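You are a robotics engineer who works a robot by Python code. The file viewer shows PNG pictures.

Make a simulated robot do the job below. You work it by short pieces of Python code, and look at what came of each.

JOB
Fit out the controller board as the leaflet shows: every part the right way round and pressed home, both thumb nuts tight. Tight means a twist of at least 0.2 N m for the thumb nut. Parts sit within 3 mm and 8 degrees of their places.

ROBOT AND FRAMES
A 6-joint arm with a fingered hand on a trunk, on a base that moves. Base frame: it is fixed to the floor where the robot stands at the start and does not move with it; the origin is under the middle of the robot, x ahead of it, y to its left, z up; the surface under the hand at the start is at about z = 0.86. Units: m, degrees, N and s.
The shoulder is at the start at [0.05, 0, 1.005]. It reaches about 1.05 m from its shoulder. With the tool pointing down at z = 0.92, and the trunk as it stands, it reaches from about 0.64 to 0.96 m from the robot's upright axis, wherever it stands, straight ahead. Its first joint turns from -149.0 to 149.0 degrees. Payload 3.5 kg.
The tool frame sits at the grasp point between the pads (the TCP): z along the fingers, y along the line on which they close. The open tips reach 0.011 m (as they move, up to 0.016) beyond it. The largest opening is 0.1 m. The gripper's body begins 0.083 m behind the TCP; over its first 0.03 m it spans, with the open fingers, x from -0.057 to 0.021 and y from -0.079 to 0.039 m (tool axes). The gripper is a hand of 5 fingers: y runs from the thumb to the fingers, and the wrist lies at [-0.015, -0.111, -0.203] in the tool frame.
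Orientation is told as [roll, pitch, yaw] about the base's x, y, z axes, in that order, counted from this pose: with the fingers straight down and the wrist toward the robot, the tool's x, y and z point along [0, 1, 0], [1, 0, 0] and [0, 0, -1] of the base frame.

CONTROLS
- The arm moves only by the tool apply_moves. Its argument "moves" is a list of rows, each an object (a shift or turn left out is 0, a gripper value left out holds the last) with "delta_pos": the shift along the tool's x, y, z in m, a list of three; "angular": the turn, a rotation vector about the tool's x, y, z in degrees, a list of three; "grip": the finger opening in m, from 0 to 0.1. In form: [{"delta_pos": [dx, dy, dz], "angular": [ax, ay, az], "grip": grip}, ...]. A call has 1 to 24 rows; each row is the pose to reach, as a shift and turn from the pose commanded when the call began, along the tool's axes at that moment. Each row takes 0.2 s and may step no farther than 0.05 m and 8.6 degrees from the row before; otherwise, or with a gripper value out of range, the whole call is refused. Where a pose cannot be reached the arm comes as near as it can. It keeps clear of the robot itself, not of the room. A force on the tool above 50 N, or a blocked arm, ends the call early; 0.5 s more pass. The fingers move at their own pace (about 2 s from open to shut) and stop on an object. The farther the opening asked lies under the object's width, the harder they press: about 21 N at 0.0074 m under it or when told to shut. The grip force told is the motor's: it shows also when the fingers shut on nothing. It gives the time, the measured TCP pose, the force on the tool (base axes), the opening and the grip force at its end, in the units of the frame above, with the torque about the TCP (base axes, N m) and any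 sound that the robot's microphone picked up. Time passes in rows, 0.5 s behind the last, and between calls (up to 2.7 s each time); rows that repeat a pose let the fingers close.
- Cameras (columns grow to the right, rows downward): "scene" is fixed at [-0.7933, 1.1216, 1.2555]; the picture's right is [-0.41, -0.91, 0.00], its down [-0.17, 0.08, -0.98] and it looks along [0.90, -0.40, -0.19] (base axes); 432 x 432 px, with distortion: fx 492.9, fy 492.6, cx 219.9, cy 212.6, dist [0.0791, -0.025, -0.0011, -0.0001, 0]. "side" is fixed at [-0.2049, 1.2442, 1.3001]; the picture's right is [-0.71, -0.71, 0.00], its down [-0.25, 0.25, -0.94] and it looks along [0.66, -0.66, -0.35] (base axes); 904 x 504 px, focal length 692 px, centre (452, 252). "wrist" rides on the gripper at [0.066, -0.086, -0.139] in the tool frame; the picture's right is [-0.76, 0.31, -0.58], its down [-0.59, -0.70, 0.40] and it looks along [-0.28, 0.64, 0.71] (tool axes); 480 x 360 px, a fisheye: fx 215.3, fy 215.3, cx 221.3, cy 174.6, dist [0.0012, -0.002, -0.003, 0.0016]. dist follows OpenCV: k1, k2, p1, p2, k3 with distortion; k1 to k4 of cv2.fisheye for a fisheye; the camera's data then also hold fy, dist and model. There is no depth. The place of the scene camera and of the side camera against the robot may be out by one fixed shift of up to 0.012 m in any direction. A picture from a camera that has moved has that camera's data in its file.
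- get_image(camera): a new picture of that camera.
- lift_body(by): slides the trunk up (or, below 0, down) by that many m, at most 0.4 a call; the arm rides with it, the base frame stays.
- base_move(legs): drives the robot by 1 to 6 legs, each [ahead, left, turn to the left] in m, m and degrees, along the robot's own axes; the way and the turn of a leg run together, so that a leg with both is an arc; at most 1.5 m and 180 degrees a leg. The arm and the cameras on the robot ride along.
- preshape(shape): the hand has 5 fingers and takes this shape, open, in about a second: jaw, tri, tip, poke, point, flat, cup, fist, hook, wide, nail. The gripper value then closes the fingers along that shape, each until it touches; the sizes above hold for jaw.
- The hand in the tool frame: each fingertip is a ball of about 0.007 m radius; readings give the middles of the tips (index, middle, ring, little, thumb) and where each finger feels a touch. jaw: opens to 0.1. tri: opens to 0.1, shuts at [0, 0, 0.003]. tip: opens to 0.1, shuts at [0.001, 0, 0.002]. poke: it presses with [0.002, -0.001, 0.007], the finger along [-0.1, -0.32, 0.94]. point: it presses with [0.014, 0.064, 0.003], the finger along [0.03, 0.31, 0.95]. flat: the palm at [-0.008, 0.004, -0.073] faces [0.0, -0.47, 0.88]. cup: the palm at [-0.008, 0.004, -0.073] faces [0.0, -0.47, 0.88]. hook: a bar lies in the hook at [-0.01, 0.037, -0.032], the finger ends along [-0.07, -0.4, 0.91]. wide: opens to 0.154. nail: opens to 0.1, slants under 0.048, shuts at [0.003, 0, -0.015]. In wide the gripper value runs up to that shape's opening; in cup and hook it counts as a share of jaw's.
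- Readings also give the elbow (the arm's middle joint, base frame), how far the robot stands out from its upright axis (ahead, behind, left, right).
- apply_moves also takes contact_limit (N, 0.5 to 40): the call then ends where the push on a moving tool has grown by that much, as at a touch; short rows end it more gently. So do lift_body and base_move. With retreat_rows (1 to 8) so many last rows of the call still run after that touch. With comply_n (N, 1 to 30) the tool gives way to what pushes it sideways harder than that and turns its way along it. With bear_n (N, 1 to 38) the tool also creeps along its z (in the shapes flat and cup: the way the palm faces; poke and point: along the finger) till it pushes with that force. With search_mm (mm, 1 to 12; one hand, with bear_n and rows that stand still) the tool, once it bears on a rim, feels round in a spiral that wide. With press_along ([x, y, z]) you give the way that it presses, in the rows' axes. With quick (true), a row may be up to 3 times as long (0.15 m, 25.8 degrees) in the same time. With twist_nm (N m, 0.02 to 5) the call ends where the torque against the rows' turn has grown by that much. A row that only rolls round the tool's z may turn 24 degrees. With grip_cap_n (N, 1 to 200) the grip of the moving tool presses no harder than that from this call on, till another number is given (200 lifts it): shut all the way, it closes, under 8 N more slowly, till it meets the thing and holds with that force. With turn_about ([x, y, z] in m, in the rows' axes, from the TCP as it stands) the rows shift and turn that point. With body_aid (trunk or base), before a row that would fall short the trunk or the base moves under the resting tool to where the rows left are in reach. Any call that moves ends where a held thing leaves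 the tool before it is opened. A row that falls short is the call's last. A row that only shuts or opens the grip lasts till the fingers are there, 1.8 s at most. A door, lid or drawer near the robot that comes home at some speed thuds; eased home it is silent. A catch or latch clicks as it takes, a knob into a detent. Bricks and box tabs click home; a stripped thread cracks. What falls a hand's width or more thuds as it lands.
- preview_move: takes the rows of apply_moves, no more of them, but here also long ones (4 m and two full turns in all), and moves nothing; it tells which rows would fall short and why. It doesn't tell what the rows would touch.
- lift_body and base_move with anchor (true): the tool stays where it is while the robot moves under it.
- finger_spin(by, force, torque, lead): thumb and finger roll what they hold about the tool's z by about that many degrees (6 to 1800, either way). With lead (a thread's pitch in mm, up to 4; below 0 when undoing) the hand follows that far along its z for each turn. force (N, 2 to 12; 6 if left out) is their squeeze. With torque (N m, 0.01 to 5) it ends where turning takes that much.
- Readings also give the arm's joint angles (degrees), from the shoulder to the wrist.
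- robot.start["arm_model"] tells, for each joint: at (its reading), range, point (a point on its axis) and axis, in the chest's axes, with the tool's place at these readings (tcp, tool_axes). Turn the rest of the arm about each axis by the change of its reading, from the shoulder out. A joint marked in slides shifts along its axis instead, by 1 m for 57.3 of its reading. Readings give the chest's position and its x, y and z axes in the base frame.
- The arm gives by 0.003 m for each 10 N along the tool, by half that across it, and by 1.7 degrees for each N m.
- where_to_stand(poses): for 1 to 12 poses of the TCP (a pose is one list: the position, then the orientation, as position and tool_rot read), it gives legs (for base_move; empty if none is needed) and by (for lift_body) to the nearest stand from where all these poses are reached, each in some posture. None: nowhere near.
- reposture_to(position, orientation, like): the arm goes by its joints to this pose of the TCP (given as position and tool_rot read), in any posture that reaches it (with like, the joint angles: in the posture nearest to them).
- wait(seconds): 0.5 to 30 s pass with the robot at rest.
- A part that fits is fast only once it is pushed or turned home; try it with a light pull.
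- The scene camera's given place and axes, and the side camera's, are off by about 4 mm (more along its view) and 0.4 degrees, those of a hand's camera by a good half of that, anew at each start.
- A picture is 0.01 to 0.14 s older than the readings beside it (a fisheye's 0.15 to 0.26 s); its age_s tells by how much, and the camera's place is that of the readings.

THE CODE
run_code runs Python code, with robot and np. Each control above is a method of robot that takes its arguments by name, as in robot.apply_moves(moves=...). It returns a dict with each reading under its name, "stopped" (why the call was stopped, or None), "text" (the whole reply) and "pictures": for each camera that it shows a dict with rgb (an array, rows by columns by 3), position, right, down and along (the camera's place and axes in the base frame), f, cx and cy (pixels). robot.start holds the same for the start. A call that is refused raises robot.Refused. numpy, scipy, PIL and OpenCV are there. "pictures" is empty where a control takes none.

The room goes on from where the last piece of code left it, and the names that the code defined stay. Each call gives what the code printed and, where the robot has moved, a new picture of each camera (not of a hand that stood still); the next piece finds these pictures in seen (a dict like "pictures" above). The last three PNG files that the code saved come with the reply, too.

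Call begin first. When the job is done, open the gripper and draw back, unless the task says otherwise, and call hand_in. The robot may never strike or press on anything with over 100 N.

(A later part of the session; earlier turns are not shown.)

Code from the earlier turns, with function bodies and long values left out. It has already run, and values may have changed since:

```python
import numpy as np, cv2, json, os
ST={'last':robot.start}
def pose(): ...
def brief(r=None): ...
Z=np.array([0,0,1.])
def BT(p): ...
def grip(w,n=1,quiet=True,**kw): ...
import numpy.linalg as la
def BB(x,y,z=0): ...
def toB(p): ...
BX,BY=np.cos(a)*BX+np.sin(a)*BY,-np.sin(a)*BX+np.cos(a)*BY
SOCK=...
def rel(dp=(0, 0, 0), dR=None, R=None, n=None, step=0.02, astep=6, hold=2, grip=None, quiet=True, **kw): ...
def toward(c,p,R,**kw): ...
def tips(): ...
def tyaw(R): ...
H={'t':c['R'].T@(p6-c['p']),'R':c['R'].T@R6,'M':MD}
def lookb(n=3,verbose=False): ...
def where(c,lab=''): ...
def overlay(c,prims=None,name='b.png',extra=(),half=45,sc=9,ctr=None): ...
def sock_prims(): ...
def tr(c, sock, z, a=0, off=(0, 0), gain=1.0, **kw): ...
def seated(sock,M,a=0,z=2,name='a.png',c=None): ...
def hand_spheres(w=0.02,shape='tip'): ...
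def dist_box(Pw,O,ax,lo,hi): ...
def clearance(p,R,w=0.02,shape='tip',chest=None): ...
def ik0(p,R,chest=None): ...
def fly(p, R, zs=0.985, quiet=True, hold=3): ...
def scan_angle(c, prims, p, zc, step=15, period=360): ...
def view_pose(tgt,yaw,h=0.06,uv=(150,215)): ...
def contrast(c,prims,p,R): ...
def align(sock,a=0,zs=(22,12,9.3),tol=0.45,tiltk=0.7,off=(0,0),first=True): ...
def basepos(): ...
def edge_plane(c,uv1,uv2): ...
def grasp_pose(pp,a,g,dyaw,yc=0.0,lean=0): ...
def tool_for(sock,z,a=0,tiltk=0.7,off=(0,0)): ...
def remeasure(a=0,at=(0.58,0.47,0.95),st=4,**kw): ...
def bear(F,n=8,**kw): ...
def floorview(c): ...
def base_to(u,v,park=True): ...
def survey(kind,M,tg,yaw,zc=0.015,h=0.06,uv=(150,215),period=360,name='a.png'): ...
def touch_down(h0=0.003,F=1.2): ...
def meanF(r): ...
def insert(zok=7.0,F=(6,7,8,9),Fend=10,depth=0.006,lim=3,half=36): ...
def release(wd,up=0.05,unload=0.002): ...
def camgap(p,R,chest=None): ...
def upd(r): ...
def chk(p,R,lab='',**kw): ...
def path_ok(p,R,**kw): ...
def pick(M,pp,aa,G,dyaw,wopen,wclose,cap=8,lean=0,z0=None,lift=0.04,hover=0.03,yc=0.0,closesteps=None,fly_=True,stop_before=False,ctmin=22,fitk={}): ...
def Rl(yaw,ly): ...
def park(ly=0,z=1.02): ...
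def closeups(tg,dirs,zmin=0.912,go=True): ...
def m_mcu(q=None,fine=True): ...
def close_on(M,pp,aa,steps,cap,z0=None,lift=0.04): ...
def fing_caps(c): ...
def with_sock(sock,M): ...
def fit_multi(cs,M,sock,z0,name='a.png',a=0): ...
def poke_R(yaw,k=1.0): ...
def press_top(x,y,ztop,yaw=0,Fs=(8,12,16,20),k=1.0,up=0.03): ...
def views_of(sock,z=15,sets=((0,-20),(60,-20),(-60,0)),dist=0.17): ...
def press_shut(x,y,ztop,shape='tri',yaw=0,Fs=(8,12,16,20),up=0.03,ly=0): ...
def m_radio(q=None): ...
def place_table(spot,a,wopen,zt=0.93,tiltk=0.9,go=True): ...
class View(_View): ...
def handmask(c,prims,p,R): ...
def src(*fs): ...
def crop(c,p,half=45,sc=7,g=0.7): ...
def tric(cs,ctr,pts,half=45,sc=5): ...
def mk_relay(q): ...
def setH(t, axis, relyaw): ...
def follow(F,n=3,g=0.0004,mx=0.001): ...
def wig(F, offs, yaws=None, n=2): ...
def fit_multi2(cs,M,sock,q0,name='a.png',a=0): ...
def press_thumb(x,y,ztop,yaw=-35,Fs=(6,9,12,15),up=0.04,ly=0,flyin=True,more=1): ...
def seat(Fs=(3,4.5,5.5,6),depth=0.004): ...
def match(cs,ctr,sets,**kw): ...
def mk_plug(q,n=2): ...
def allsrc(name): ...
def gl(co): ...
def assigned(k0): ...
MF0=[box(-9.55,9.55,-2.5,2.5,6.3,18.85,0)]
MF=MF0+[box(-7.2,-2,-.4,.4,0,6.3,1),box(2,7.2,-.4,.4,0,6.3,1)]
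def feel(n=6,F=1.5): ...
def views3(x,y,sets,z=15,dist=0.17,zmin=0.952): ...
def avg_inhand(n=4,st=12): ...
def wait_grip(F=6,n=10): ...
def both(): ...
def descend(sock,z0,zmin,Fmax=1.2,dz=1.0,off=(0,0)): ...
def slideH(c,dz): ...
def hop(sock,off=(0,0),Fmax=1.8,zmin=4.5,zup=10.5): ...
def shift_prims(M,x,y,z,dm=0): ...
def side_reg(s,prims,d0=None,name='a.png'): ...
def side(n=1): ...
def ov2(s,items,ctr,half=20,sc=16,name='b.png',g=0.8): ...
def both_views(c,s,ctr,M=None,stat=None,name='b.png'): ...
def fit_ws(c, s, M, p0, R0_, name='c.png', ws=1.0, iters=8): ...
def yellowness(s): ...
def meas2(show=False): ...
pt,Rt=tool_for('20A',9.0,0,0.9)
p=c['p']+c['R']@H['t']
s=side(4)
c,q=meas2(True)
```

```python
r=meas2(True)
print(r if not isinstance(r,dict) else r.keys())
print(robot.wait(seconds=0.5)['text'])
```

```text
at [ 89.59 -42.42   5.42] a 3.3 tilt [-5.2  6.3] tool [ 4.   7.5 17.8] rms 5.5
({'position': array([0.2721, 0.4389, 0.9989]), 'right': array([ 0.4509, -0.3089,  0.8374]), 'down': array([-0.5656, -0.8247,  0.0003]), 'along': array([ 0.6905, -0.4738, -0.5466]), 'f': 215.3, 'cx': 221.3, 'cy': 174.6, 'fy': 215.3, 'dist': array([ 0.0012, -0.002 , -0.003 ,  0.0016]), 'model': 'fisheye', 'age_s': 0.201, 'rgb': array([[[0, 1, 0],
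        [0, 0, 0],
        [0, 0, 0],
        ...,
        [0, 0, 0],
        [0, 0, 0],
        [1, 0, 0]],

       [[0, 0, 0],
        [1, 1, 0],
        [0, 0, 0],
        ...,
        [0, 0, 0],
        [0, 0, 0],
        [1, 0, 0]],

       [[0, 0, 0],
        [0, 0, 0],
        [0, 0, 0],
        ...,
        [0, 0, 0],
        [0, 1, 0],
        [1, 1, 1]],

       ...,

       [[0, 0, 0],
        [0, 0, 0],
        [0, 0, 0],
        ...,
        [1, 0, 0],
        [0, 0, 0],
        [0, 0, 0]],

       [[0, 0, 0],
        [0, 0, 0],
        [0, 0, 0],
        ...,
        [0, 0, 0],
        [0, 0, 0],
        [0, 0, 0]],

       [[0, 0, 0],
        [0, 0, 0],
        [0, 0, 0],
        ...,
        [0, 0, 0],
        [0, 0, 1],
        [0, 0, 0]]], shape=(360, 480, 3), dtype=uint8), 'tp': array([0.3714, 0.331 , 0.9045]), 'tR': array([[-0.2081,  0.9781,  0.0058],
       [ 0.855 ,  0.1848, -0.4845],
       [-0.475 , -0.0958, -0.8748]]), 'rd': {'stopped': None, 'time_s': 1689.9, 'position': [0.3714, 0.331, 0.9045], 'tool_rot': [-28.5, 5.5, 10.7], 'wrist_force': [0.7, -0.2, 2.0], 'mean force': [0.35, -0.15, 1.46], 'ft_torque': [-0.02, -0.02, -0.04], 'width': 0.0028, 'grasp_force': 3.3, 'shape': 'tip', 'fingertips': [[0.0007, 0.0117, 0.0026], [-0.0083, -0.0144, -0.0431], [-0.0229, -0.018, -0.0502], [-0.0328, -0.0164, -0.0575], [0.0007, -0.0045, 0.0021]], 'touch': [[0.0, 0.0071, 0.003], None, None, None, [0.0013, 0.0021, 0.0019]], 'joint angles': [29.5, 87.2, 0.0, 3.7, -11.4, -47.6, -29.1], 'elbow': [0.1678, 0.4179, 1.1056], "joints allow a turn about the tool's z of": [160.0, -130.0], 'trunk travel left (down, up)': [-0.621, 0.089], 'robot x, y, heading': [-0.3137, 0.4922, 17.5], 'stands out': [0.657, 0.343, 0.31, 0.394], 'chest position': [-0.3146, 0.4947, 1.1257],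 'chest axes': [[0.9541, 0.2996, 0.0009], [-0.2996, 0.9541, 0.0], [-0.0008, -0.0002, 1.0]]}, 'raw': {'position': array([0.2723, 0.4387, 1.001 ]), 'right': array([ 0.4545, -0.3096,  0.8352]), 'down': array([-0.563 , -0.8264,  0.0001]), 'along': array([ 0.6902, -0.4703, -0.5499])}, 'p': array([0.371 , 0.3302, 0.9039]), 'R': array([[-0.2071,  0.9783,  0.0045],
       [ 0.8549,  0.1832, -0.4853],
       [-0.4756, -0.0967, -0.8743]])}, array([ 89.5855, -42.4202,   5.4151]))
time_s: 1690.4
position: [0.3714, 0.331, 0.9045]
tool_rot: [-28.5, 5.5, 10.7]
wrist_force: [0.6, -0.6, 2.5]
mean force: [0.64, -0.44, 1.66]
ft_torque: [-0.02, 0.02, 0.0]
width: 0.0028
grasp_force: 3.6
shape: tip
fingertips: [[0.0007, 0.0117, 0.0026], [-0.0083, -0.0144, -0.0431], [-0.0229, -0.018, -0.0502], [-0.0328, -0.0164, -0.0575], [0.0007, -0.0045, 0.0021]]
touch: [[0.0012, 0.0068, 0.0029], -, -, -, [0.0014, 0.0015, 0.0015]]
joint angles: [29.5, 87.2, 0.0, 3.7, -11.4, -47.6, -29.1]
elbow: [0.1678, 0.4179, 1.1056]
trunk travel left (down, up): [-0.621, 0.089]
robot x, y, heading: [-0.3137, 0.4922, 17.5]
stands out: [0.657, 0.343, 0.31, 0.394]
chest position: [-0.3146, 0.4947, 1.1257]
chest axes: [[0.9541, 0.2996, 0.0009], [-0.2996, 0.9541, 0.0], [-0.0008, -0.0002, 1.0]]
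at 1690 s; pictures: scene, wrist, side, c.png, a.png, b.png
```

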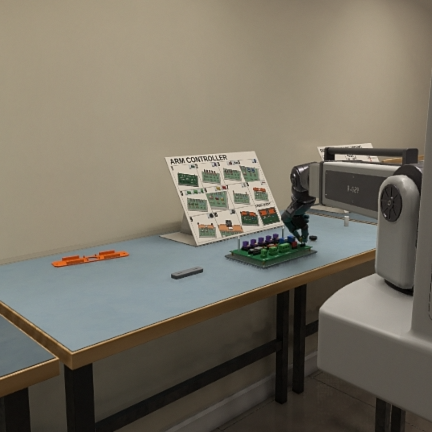

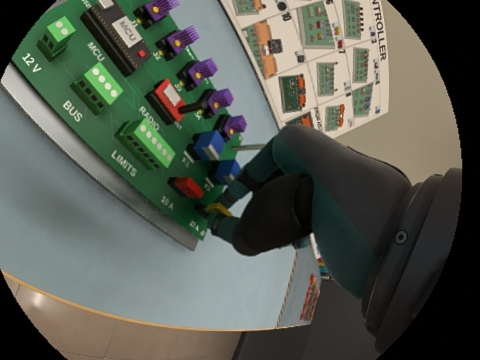

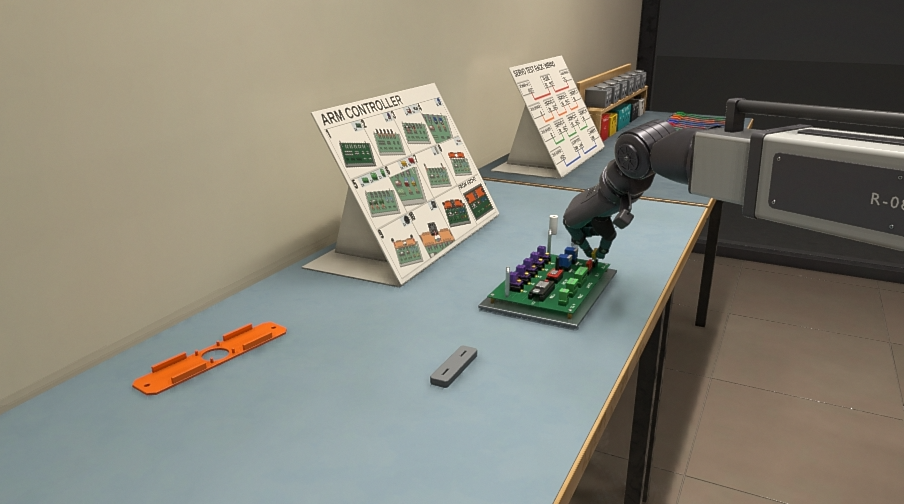

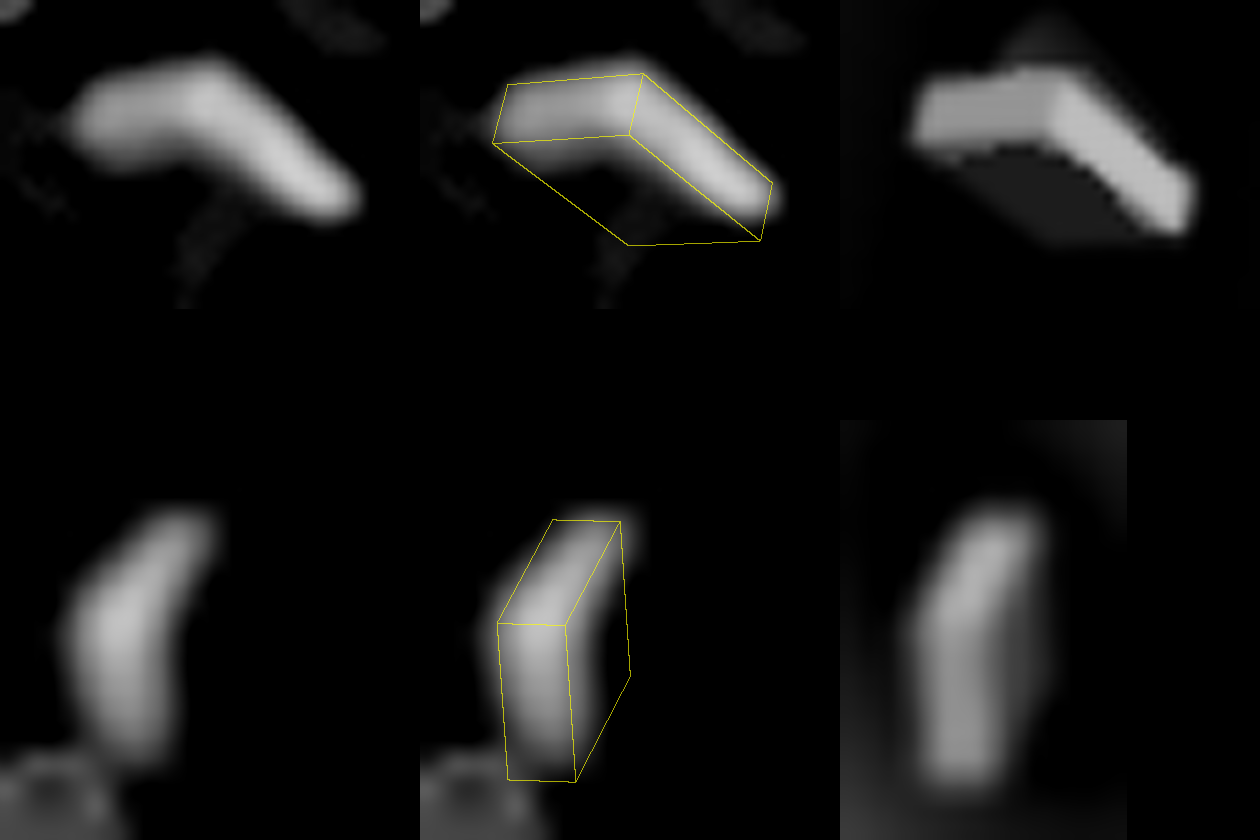

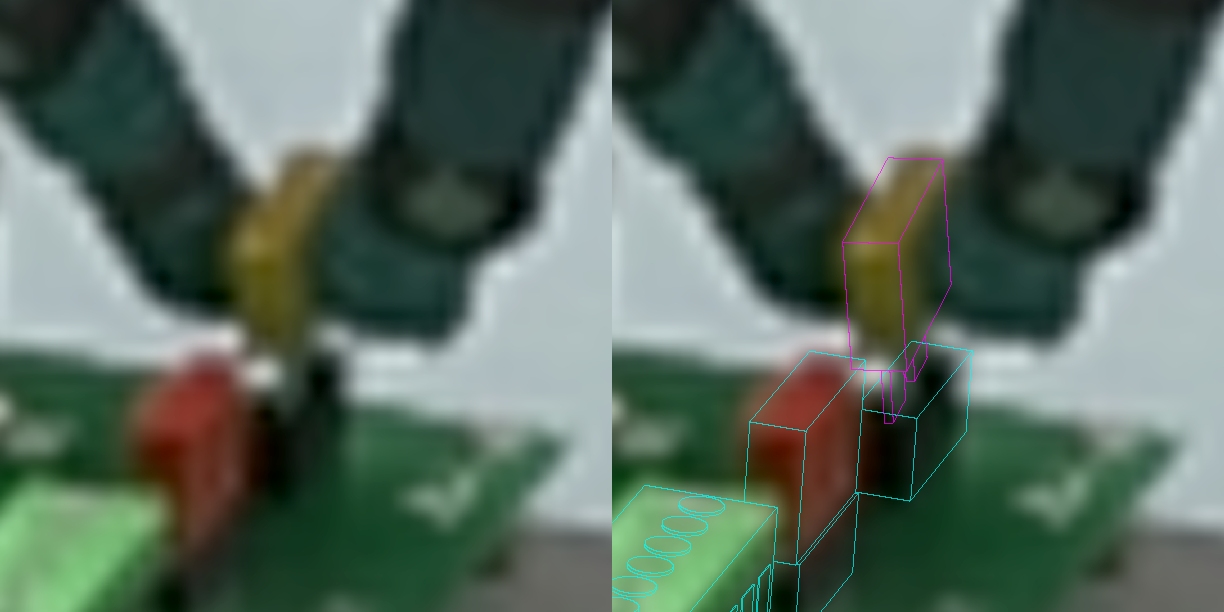

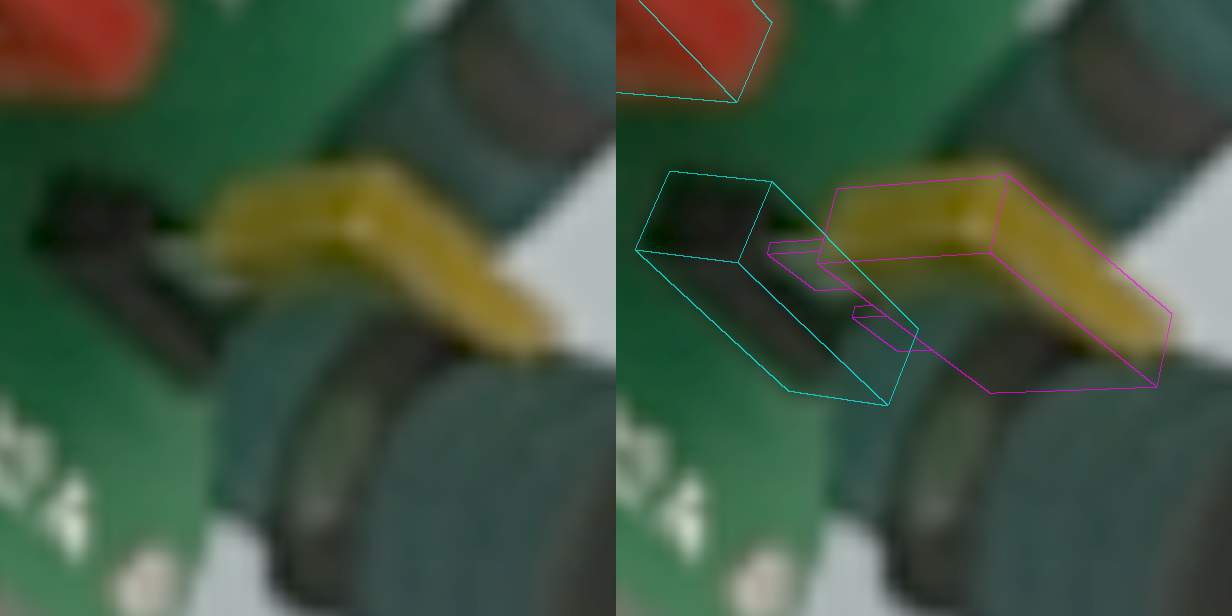

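```python
print(MF);print(MF0);print(with_sock('20A',MF));print(SOCK)
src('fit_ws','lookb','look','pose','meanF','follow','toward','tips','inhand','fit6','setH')
c=lookb();print(toB(c['p']))
for i in (0,4): print(toB(c['p']+c['R']@np.array(c['rd']['fingertips'][i])), toB(c['p']+c['R']@np.array(c['rd']['touch'][i])))
```

```text
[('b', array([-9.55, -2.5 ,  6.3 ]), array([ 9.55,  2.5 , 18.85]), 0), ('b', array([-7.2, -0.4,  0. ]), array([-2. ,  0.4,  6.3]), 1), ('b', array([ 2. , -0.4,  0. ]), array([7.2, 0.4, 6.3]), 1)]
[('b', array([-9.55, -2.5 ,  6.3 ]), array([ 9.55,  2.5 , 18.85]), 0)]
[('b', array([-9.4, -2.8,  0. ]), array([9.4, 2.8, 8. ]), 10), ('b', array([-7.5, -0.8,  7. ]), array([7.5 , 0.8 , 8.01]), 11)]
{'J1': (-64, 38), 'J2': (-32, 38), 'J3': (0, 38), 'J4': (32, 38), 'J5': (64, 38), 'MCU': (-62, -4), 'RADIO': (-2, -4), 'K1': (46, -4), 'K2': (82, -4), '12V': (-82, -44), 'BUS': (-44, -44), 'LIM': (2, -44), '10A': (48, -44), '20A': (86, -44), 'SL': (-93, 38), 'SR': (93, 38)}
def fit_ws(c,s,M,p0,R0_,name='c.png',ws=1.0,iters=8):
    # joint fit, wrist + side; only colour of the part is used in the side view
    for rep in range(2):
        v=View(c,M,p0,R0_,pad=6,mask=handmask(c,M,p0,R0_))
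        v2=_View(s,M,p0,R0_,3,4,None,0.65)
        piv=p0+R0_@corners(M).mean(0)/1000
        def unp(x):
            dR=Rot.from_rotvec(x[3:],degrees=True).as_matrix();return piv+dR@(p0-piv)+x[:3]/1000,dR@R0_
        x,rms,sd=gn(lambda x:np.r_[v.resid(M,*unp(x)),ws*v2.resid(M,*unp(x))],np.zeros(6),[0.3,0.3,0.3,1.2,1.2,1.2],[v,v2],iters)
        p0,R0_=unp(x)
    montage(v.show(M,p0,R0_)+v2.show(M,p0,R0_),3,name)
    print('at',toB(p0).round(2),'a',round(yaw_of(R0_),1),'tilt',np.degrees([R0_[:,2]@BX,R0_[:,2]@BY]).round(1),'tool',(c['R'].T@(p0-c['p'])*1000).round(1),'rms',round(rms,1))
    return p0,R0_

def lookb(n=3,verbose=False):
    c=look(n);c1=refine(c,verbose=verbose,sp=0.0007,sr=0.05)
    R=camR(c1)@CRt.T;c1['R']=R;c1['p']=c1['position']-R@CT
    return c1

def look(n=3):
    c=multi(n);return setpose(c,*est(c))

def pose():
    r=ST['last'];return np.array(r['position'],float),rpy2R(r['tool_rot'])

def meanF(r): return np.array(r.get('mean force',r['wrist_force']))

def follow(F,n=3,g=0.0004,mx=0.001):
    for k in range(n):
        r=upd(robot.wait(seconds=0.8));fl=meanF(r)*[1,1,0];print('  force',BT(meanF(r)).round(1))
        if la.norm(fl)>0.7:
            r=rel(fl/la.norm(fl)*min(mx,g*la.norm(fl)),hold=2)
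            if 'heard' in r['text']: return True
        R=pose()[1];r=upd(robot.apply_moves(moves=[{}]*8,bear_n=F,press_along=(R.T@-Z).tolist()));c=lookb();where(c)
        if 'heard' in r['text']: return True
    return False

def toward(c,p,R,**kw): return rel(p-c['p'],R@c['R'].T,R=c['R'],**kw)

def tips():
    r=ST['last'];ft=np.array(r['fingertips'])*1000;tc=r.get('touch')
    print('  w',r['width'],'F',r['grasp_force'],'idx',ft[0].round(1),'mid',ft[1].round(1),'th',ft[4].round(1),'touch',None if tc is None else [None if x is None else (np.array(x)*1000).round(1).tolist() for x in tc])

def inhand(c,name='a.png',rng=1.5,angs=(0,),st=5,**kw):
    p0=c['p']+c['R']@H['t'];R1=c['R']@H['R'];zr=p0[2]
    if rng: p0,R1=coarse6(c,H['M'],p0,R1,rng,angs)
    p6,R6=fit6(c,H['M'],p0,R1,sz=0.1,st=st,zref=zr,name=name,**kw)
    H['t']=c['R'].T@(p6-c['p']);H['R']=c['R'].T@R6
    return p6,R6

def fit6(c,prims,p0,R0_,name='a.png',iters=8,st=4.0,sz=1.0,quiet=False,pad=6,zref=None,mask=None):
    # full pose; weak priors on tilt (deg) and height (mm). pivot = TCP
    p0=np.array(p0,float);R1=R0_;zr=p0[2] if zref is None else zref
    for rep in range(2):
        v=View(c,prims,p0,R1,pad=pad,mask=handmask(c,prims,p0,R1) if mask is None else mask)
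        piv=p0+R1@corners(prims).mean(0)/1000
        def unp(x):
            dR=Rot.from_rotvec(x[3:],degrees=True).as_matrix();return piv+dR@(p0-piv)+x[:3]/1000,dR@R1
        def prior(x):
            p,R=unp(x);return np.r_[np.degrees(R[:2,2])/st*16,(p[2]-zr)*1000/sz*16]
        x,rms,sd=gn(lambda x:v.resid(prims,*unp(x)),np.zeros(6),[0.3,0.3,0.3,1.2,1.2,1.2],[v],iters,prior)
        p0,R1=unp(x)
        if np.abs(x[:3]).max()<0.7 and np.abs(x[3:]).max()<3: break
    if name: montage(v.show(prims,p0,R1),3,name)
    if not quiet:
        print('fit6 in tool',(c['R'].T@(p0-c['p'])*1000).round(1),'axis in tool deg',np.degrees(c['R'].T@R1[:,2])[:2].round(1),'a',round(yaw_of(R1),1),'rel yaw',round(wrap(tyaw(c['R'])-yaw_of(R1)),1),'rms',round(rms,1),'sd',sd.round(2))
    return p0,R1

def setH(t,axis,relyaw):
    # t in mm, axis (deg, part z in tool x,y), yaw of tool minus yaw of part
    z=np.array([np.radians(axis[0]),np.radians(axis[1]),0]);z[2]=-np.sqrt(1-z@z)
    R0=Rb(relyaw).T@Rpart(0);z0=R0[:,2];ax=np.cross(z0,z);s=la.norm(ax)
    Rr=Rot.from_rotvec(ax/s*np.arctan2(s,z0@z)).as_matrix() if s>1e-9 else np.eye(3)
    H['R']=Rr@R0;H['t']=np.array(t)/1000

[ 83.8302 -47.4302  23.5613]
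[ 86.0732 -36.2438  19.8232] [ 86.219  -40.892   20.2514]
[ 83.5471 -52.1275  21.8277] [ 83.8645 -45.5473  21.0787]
at 1690 s; pictures: none, as the robot has not moved
```

```python
H['t']=np.array([5.5,5.9,15.6])/1000
def state2(lab=''):
    c=lookb(4);ft=c['rd']['touch']
    m=(np.array(ft[0])+np.array(ft[4]))/2 if ft[0] is not None and ft[4] is not None else np.array([0.0013,0.0042,0.0022])
    print(lab,'grip pt',toB(c['p']+c['R']@m).round(2),'tcp',toB(c['p']).round(2),'F',BT(meanF(c['rd'])).round(1),'gf',c['rd']['grasp_force'])
    return c
c=state2('start')
R=pose()[1]
d=R.T@(-0.0012*BY);rv=R.T@Z*(-2.5)
rows=[{'delta_pos':(d*k/3).tolist(),'angular':(rv*k/3).tolist()} for k in (1,2,3,3,3,3,3,3)]
r=upd(robot.apply_moves(moves=rows,bear_n=2,press_along=(R.T@-Z).tolist(),turn_about=[0.0005,0.0045,0.004]));brief(r)
c=state2('after')
c,q=meas2(True)
```

```text
start grip pt [ 85.04 -43.22  20.66] tcp [ 83.83 -47.43  23.56] F [ 0.3 -0.3  1.5] gf 3.3
time_s=1692.5 position=[0.3703, 0.3309, 0.9028] tool_rot=[-28.3, 5.6, 7.9] wrist_force=[1.0, -0.3, 1.7] ft_torque=[-0.03, -0.03, 0.0] width=0.0025 grasp_force=3.0 joint angles=[29.0, 87.2, 0.0, 3.7, -13.9, -48.4, -24.8] | mean force: [0.9, 0.17, 1.7] | touch: [[-0.0009, 0.0071, 0.004], -, -, -, [-0.0006, 0.0023, 0.0021]] | joints allow a turn about the tool's z of: [150.0, -120.0]
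after grip pt [ 86.6  -44.58  20.17] tcp [ 83.68 -48.55  22.94] F [ 0.9 -0.1  1.7] gf 3.0
at [ 86.22 -43.95   7.05] a 3.9 tilt [-4.   5.6] tool [ 5.9  6.5 14.3] rms 5.9
at 1693 s; pictures: scene, wrist, side, c.png, a.png, b.png
```

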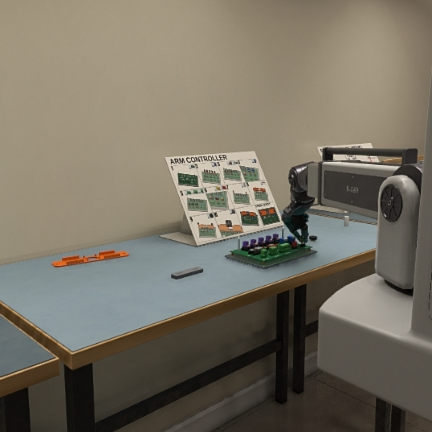

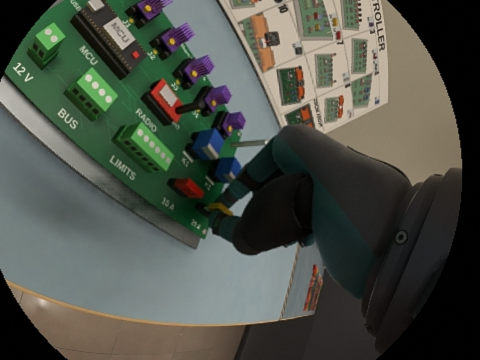

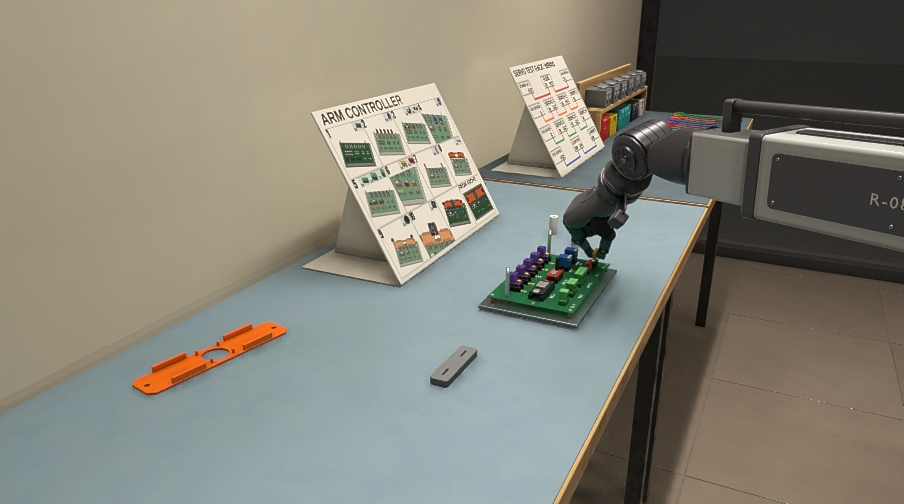

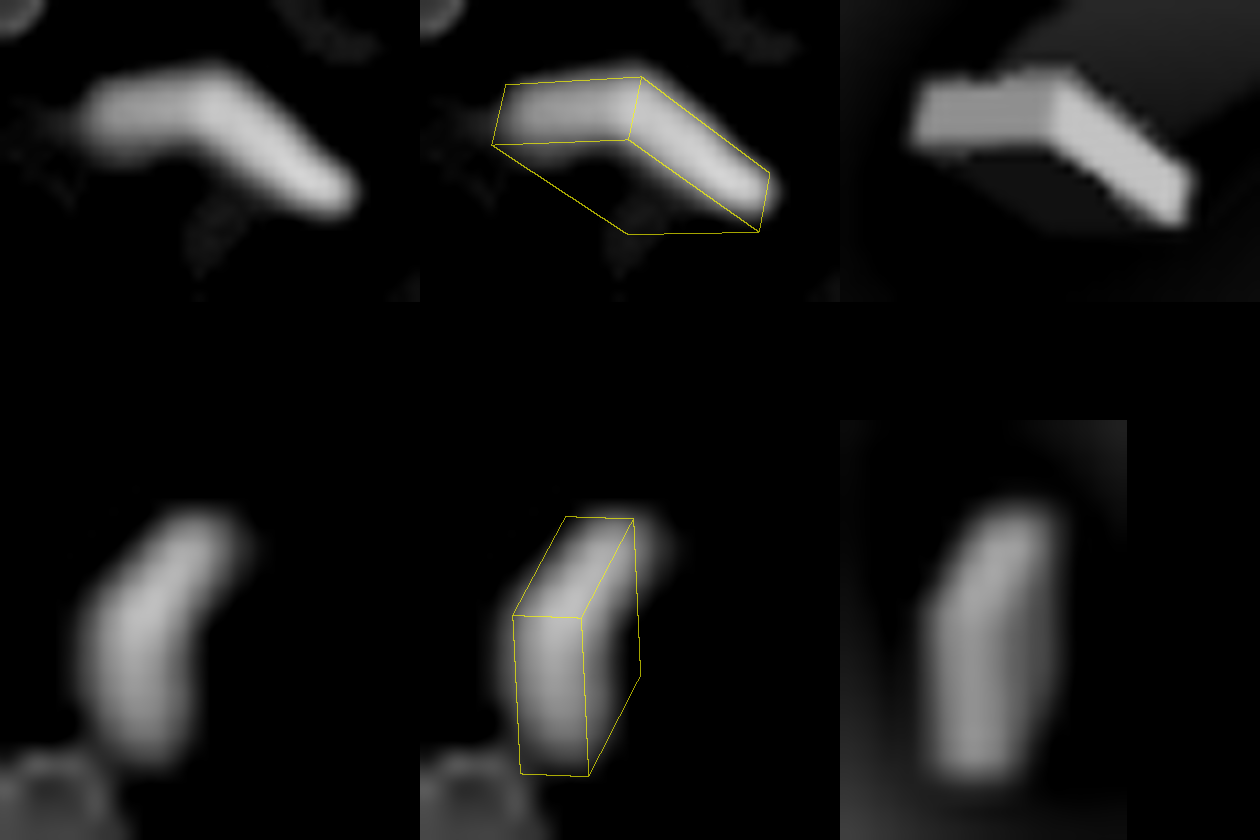

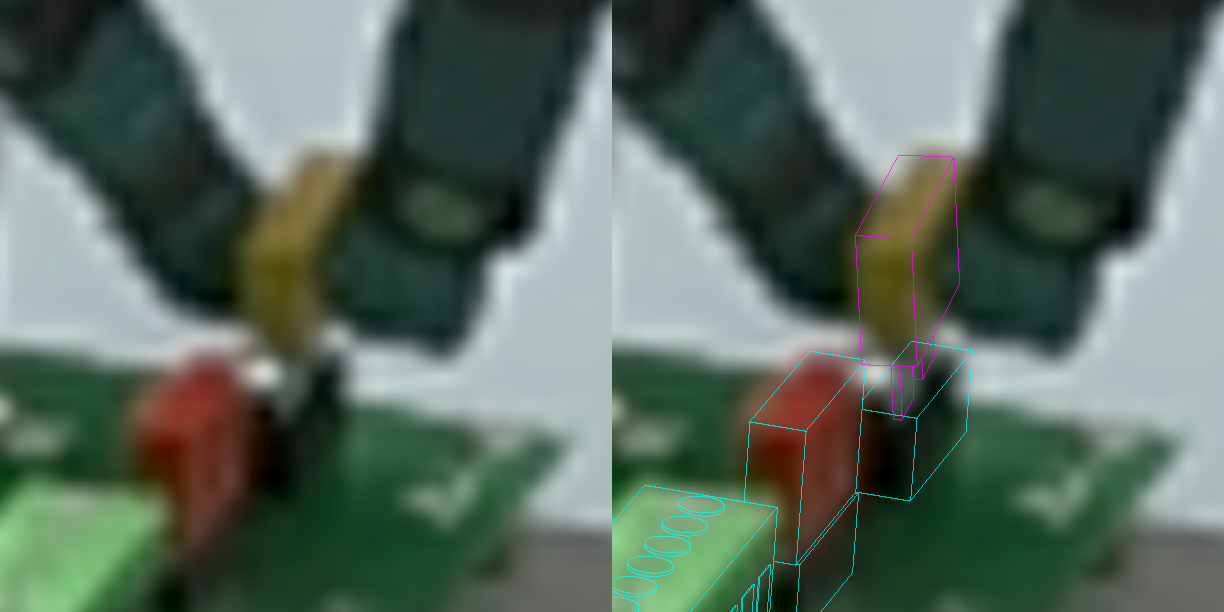

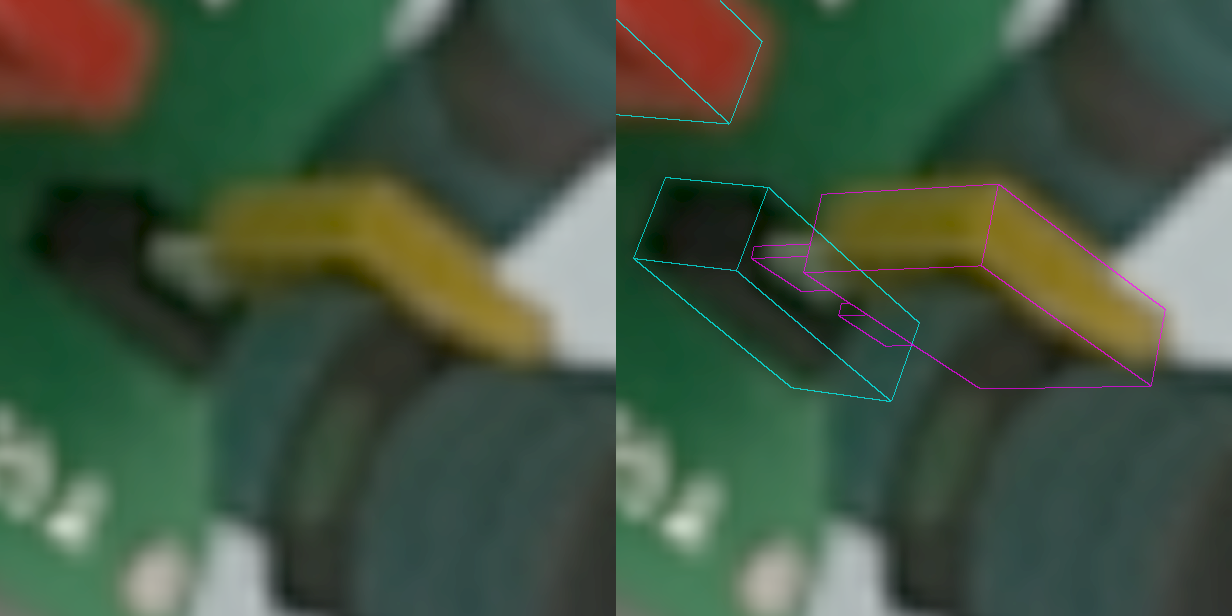

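```python
def bearmove(F,dB=(0,0),rot=(0,0,0),n=8,about=[0.0,0.0045,0.004],k=3):
    R=pose()[1]
    d=R.T@((dB[0]*BX+dB[1]*BY)/1000);rv=R.T@(rot[0]*BX+rot[1]*BY+rot[2]*Z)
    rows=[{'delta_pos':(d*min(1,j/k)).tolist(),'angular':(rv*min(1,j/k)).tolist()} for j in range(1,n+1)]
    r=upd(robot.apply_moves(moves=rows,bear_n=F,press_along=(R.T@-Z).tolist(),turn_about=about))
    if r['stopped'] or 'heard' in r['text']: brief(r)
    return r
bearmove(2,(0,0),(0,4,0));c=state2('rolled')
c,q=meas2(False)
bearmove(3.5);c=state2('3.5')
c,q=meas2(True)
```

```text
rolled grip pt [ 84.92 -44.15  19.82] tcp [ 83.7  -48.32  22.88] F [ 1.  -0.4  1.7] gf 5.2
at [ 85.92 -43.71   6.44] a 4.2 tilt [0.7 4.4] tool [ 5.3  6.8 14.9] rms 5.5
3.5 grip pt [ 84.96 -43.47  18.42] tcp [ 83.86 -48.74  21.52] F [ 1.7 -0.4  2.8] gf 7.0
at [ 88.63 -42.76   4.53] a 2.4 tilt [-0.5  4.3] tool [ 3.4  8.6 16.2] rms 5.3
at 1696 s; pictures: scene, wrist, side, c.png, a.png, b.png
```

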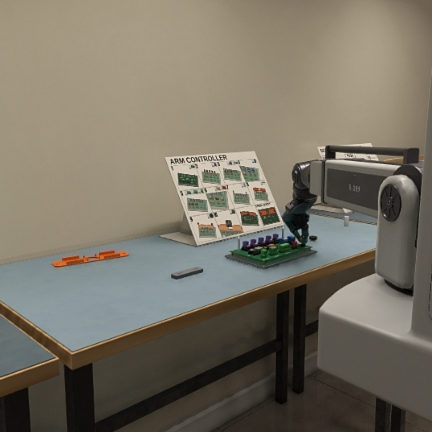

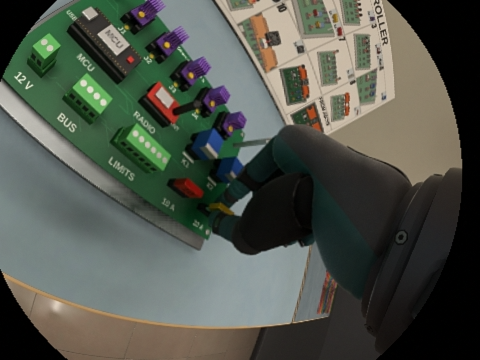

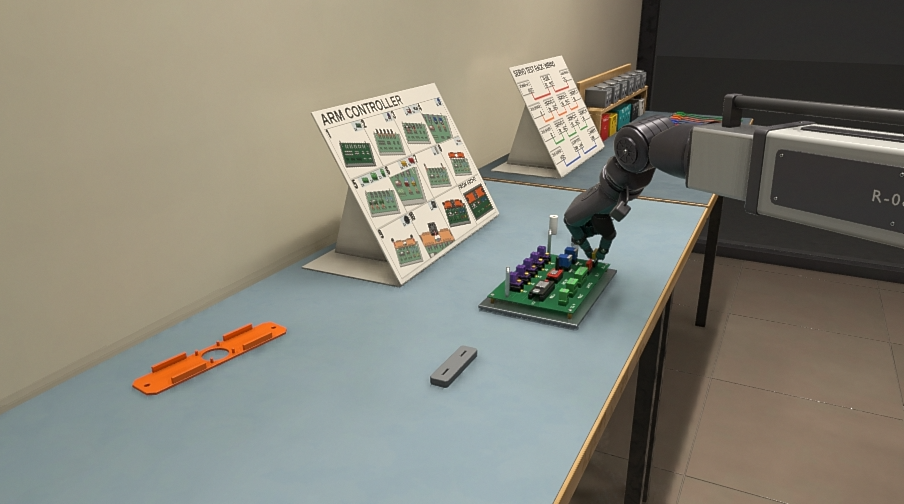

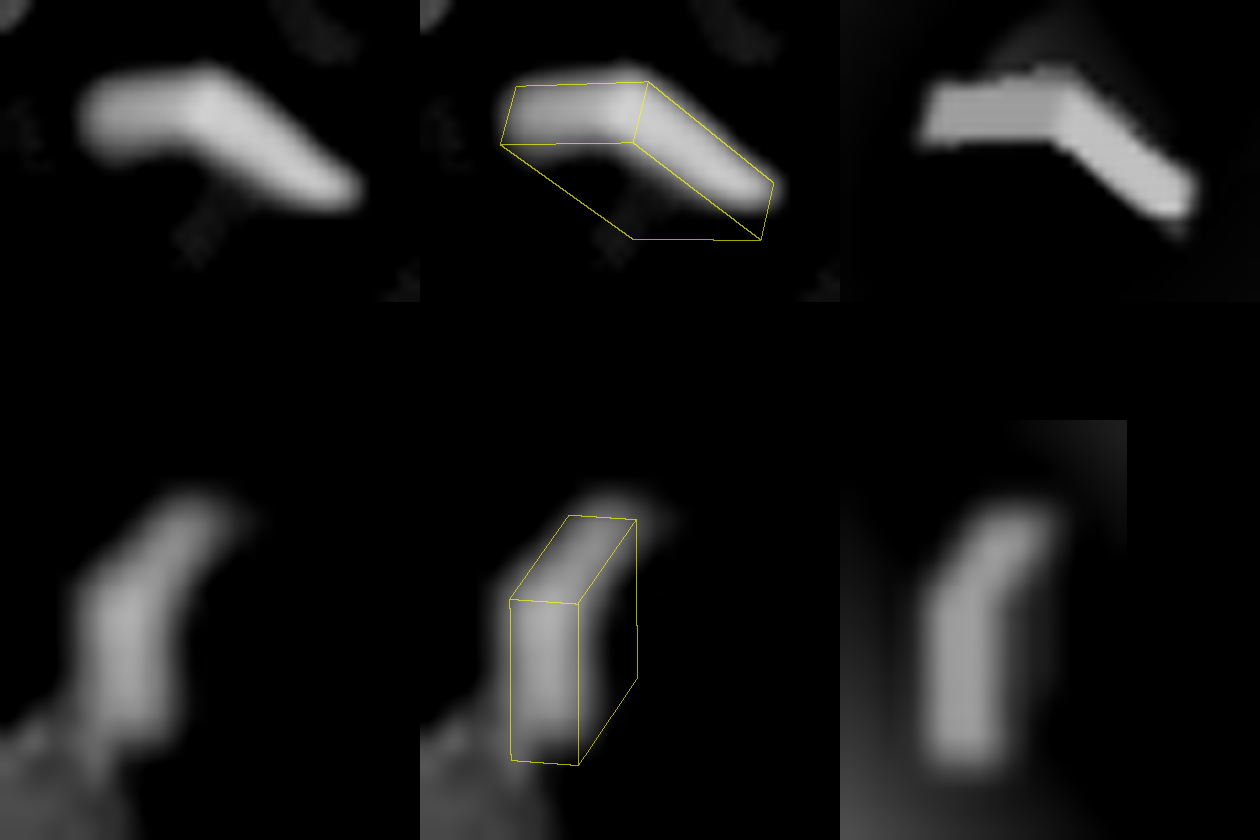

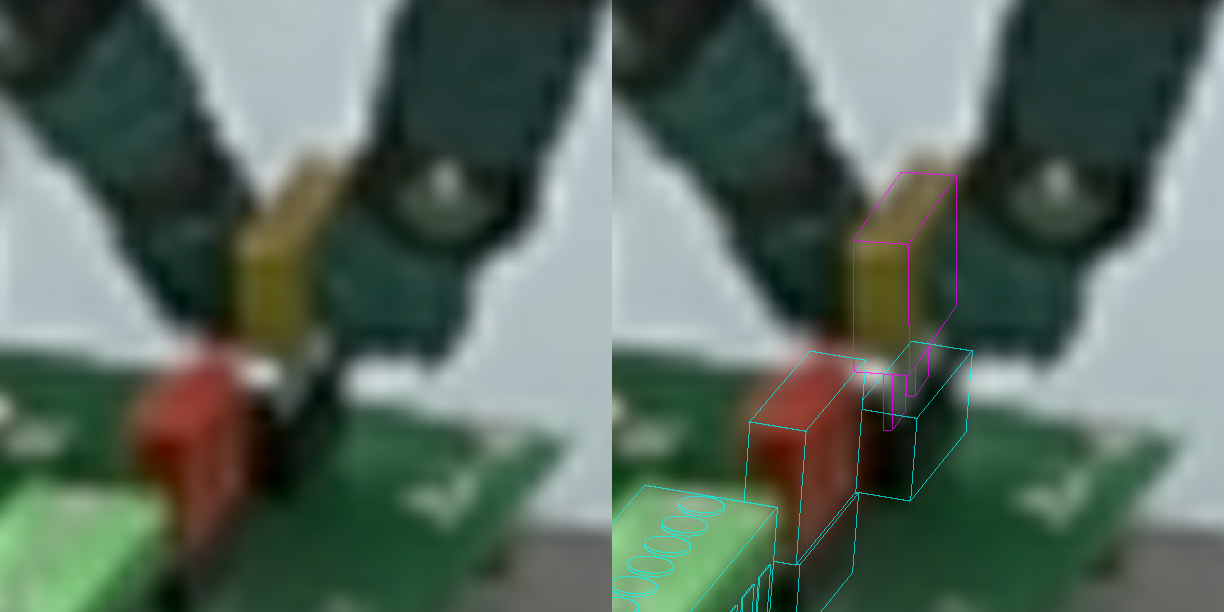

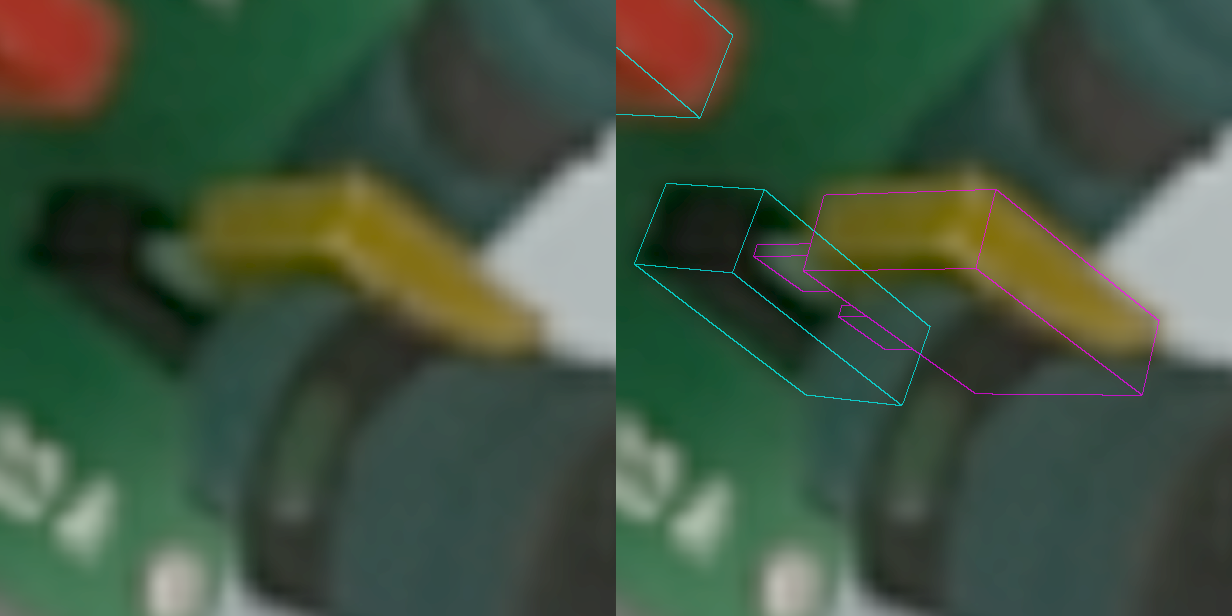

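```python
grip(0.0,3,grip_cap_n=11);tips()
bearmove(4.5,(0,0.5));c=state2('4.5');H['t']=np.array([5.0,7.0,14.5])/1000;c,q=meas2(False)
bearmove(6);c=state2('6');c,q=meas2(True)
```

```text
w 0.0025 F 11.8 idx [ 1.5 11.9  3. ] mid [ -9.  -15.4 -46.2] th [ 0.2 -2.2  1.8] touch [[1.0, 7.3, 2.8], None, None, None, [0.8, 2.7, 0.4]]
4.5 grip pt [ 85.77 -42.23  17.65] tcp [ 83.89 -48.07  20.45] F [1.3 0.1 4.3] gf 11.1
at [ 89.91 -41.05   2.98] a 4.8 tilt [-2.2  6.4] tool [ 2.6  9.9 16.9] rms 5.3
6 grip pt [ 85.85 -42.09  16.84] tcp [ 83.73 -48.37  19.4 ] F [ 1.1 -0.   4.8] gf 10.8
at [ 89.34 -42.13   4.02] a 3.0 tilt [-5.2  9.7] tool [ 2.   8.8 15. ] rms 4.8
at 1701 s; pictures: scene, wrist, side, c.png, a.png, b.png
```

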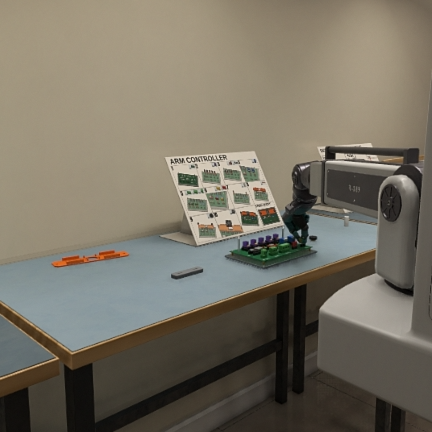

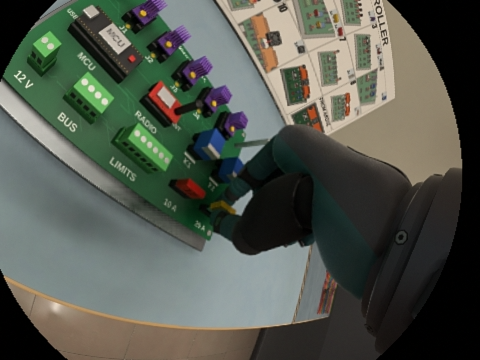

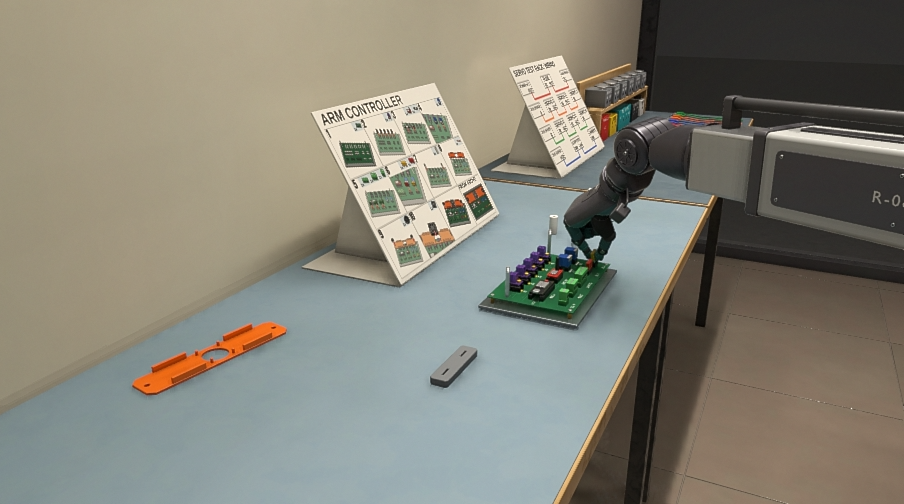

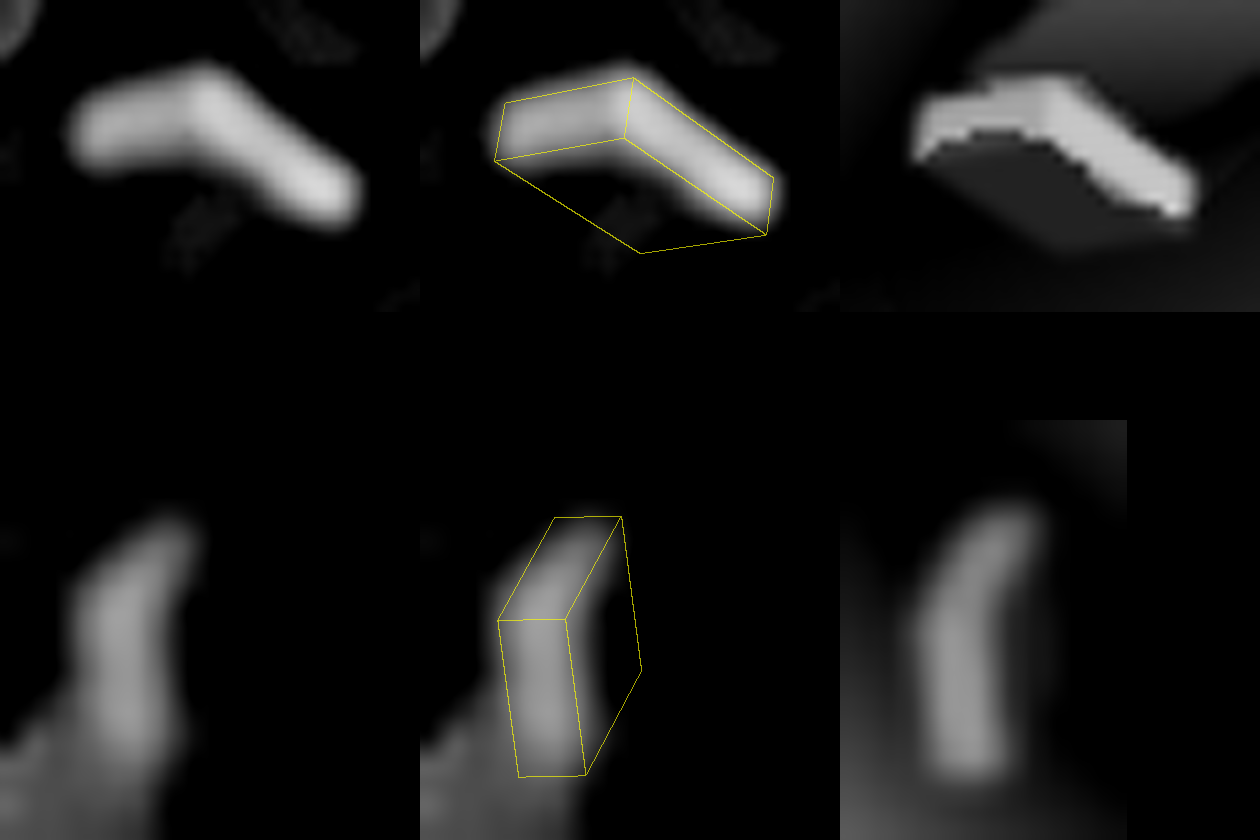

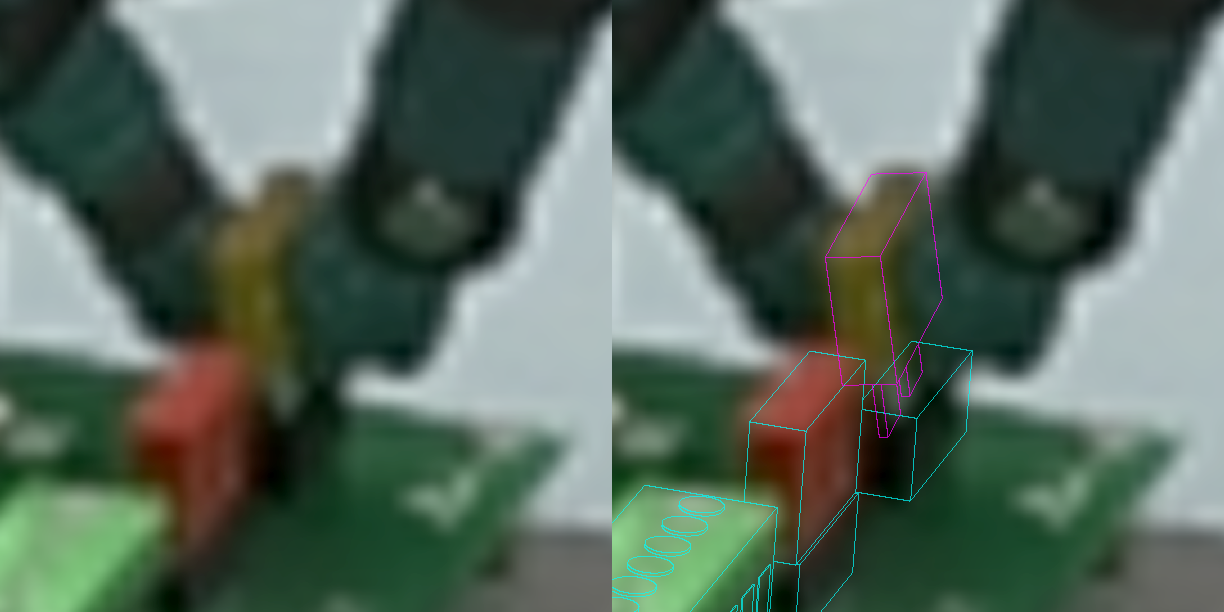

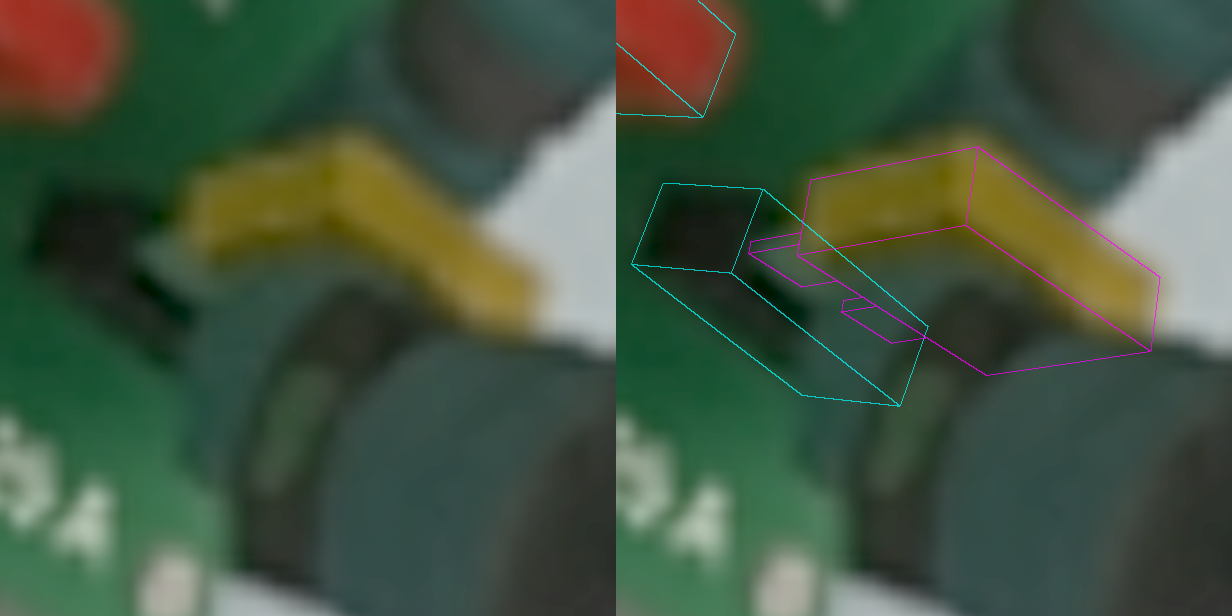

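```python
bearmove(4,(0.3,-2.0),about=[0,0.006,0.004]);c=state2('front');H['t']=np.array([4.5,7.5,13.5])/1000;c,q=meas2(True);tips()
```

```text
front grip pt [ 85.09 -44.18  17.23] tcp [ 83.64 -49.44  19.98] F [3.4 0.1 4.7] gf 11.1
at [ 88.38 -42.57   3.91] a 3.1 tilt [-3.   6.1] tool [ 3.2  9.3 15.2] rms 5.2
  w 0.0035 F 11.1 idx [ 1.  13.1  3. ] mid [ -7.9 -15.  -47.6] th [ 0.4 -1.7  1.4] touch [[0.2, 9.1, 3.4], None, None, None, [0.7, 2.3, 0.9]]
at 1703 s; pictures: scene, wrist, side, c.png, a.png, b.png
```

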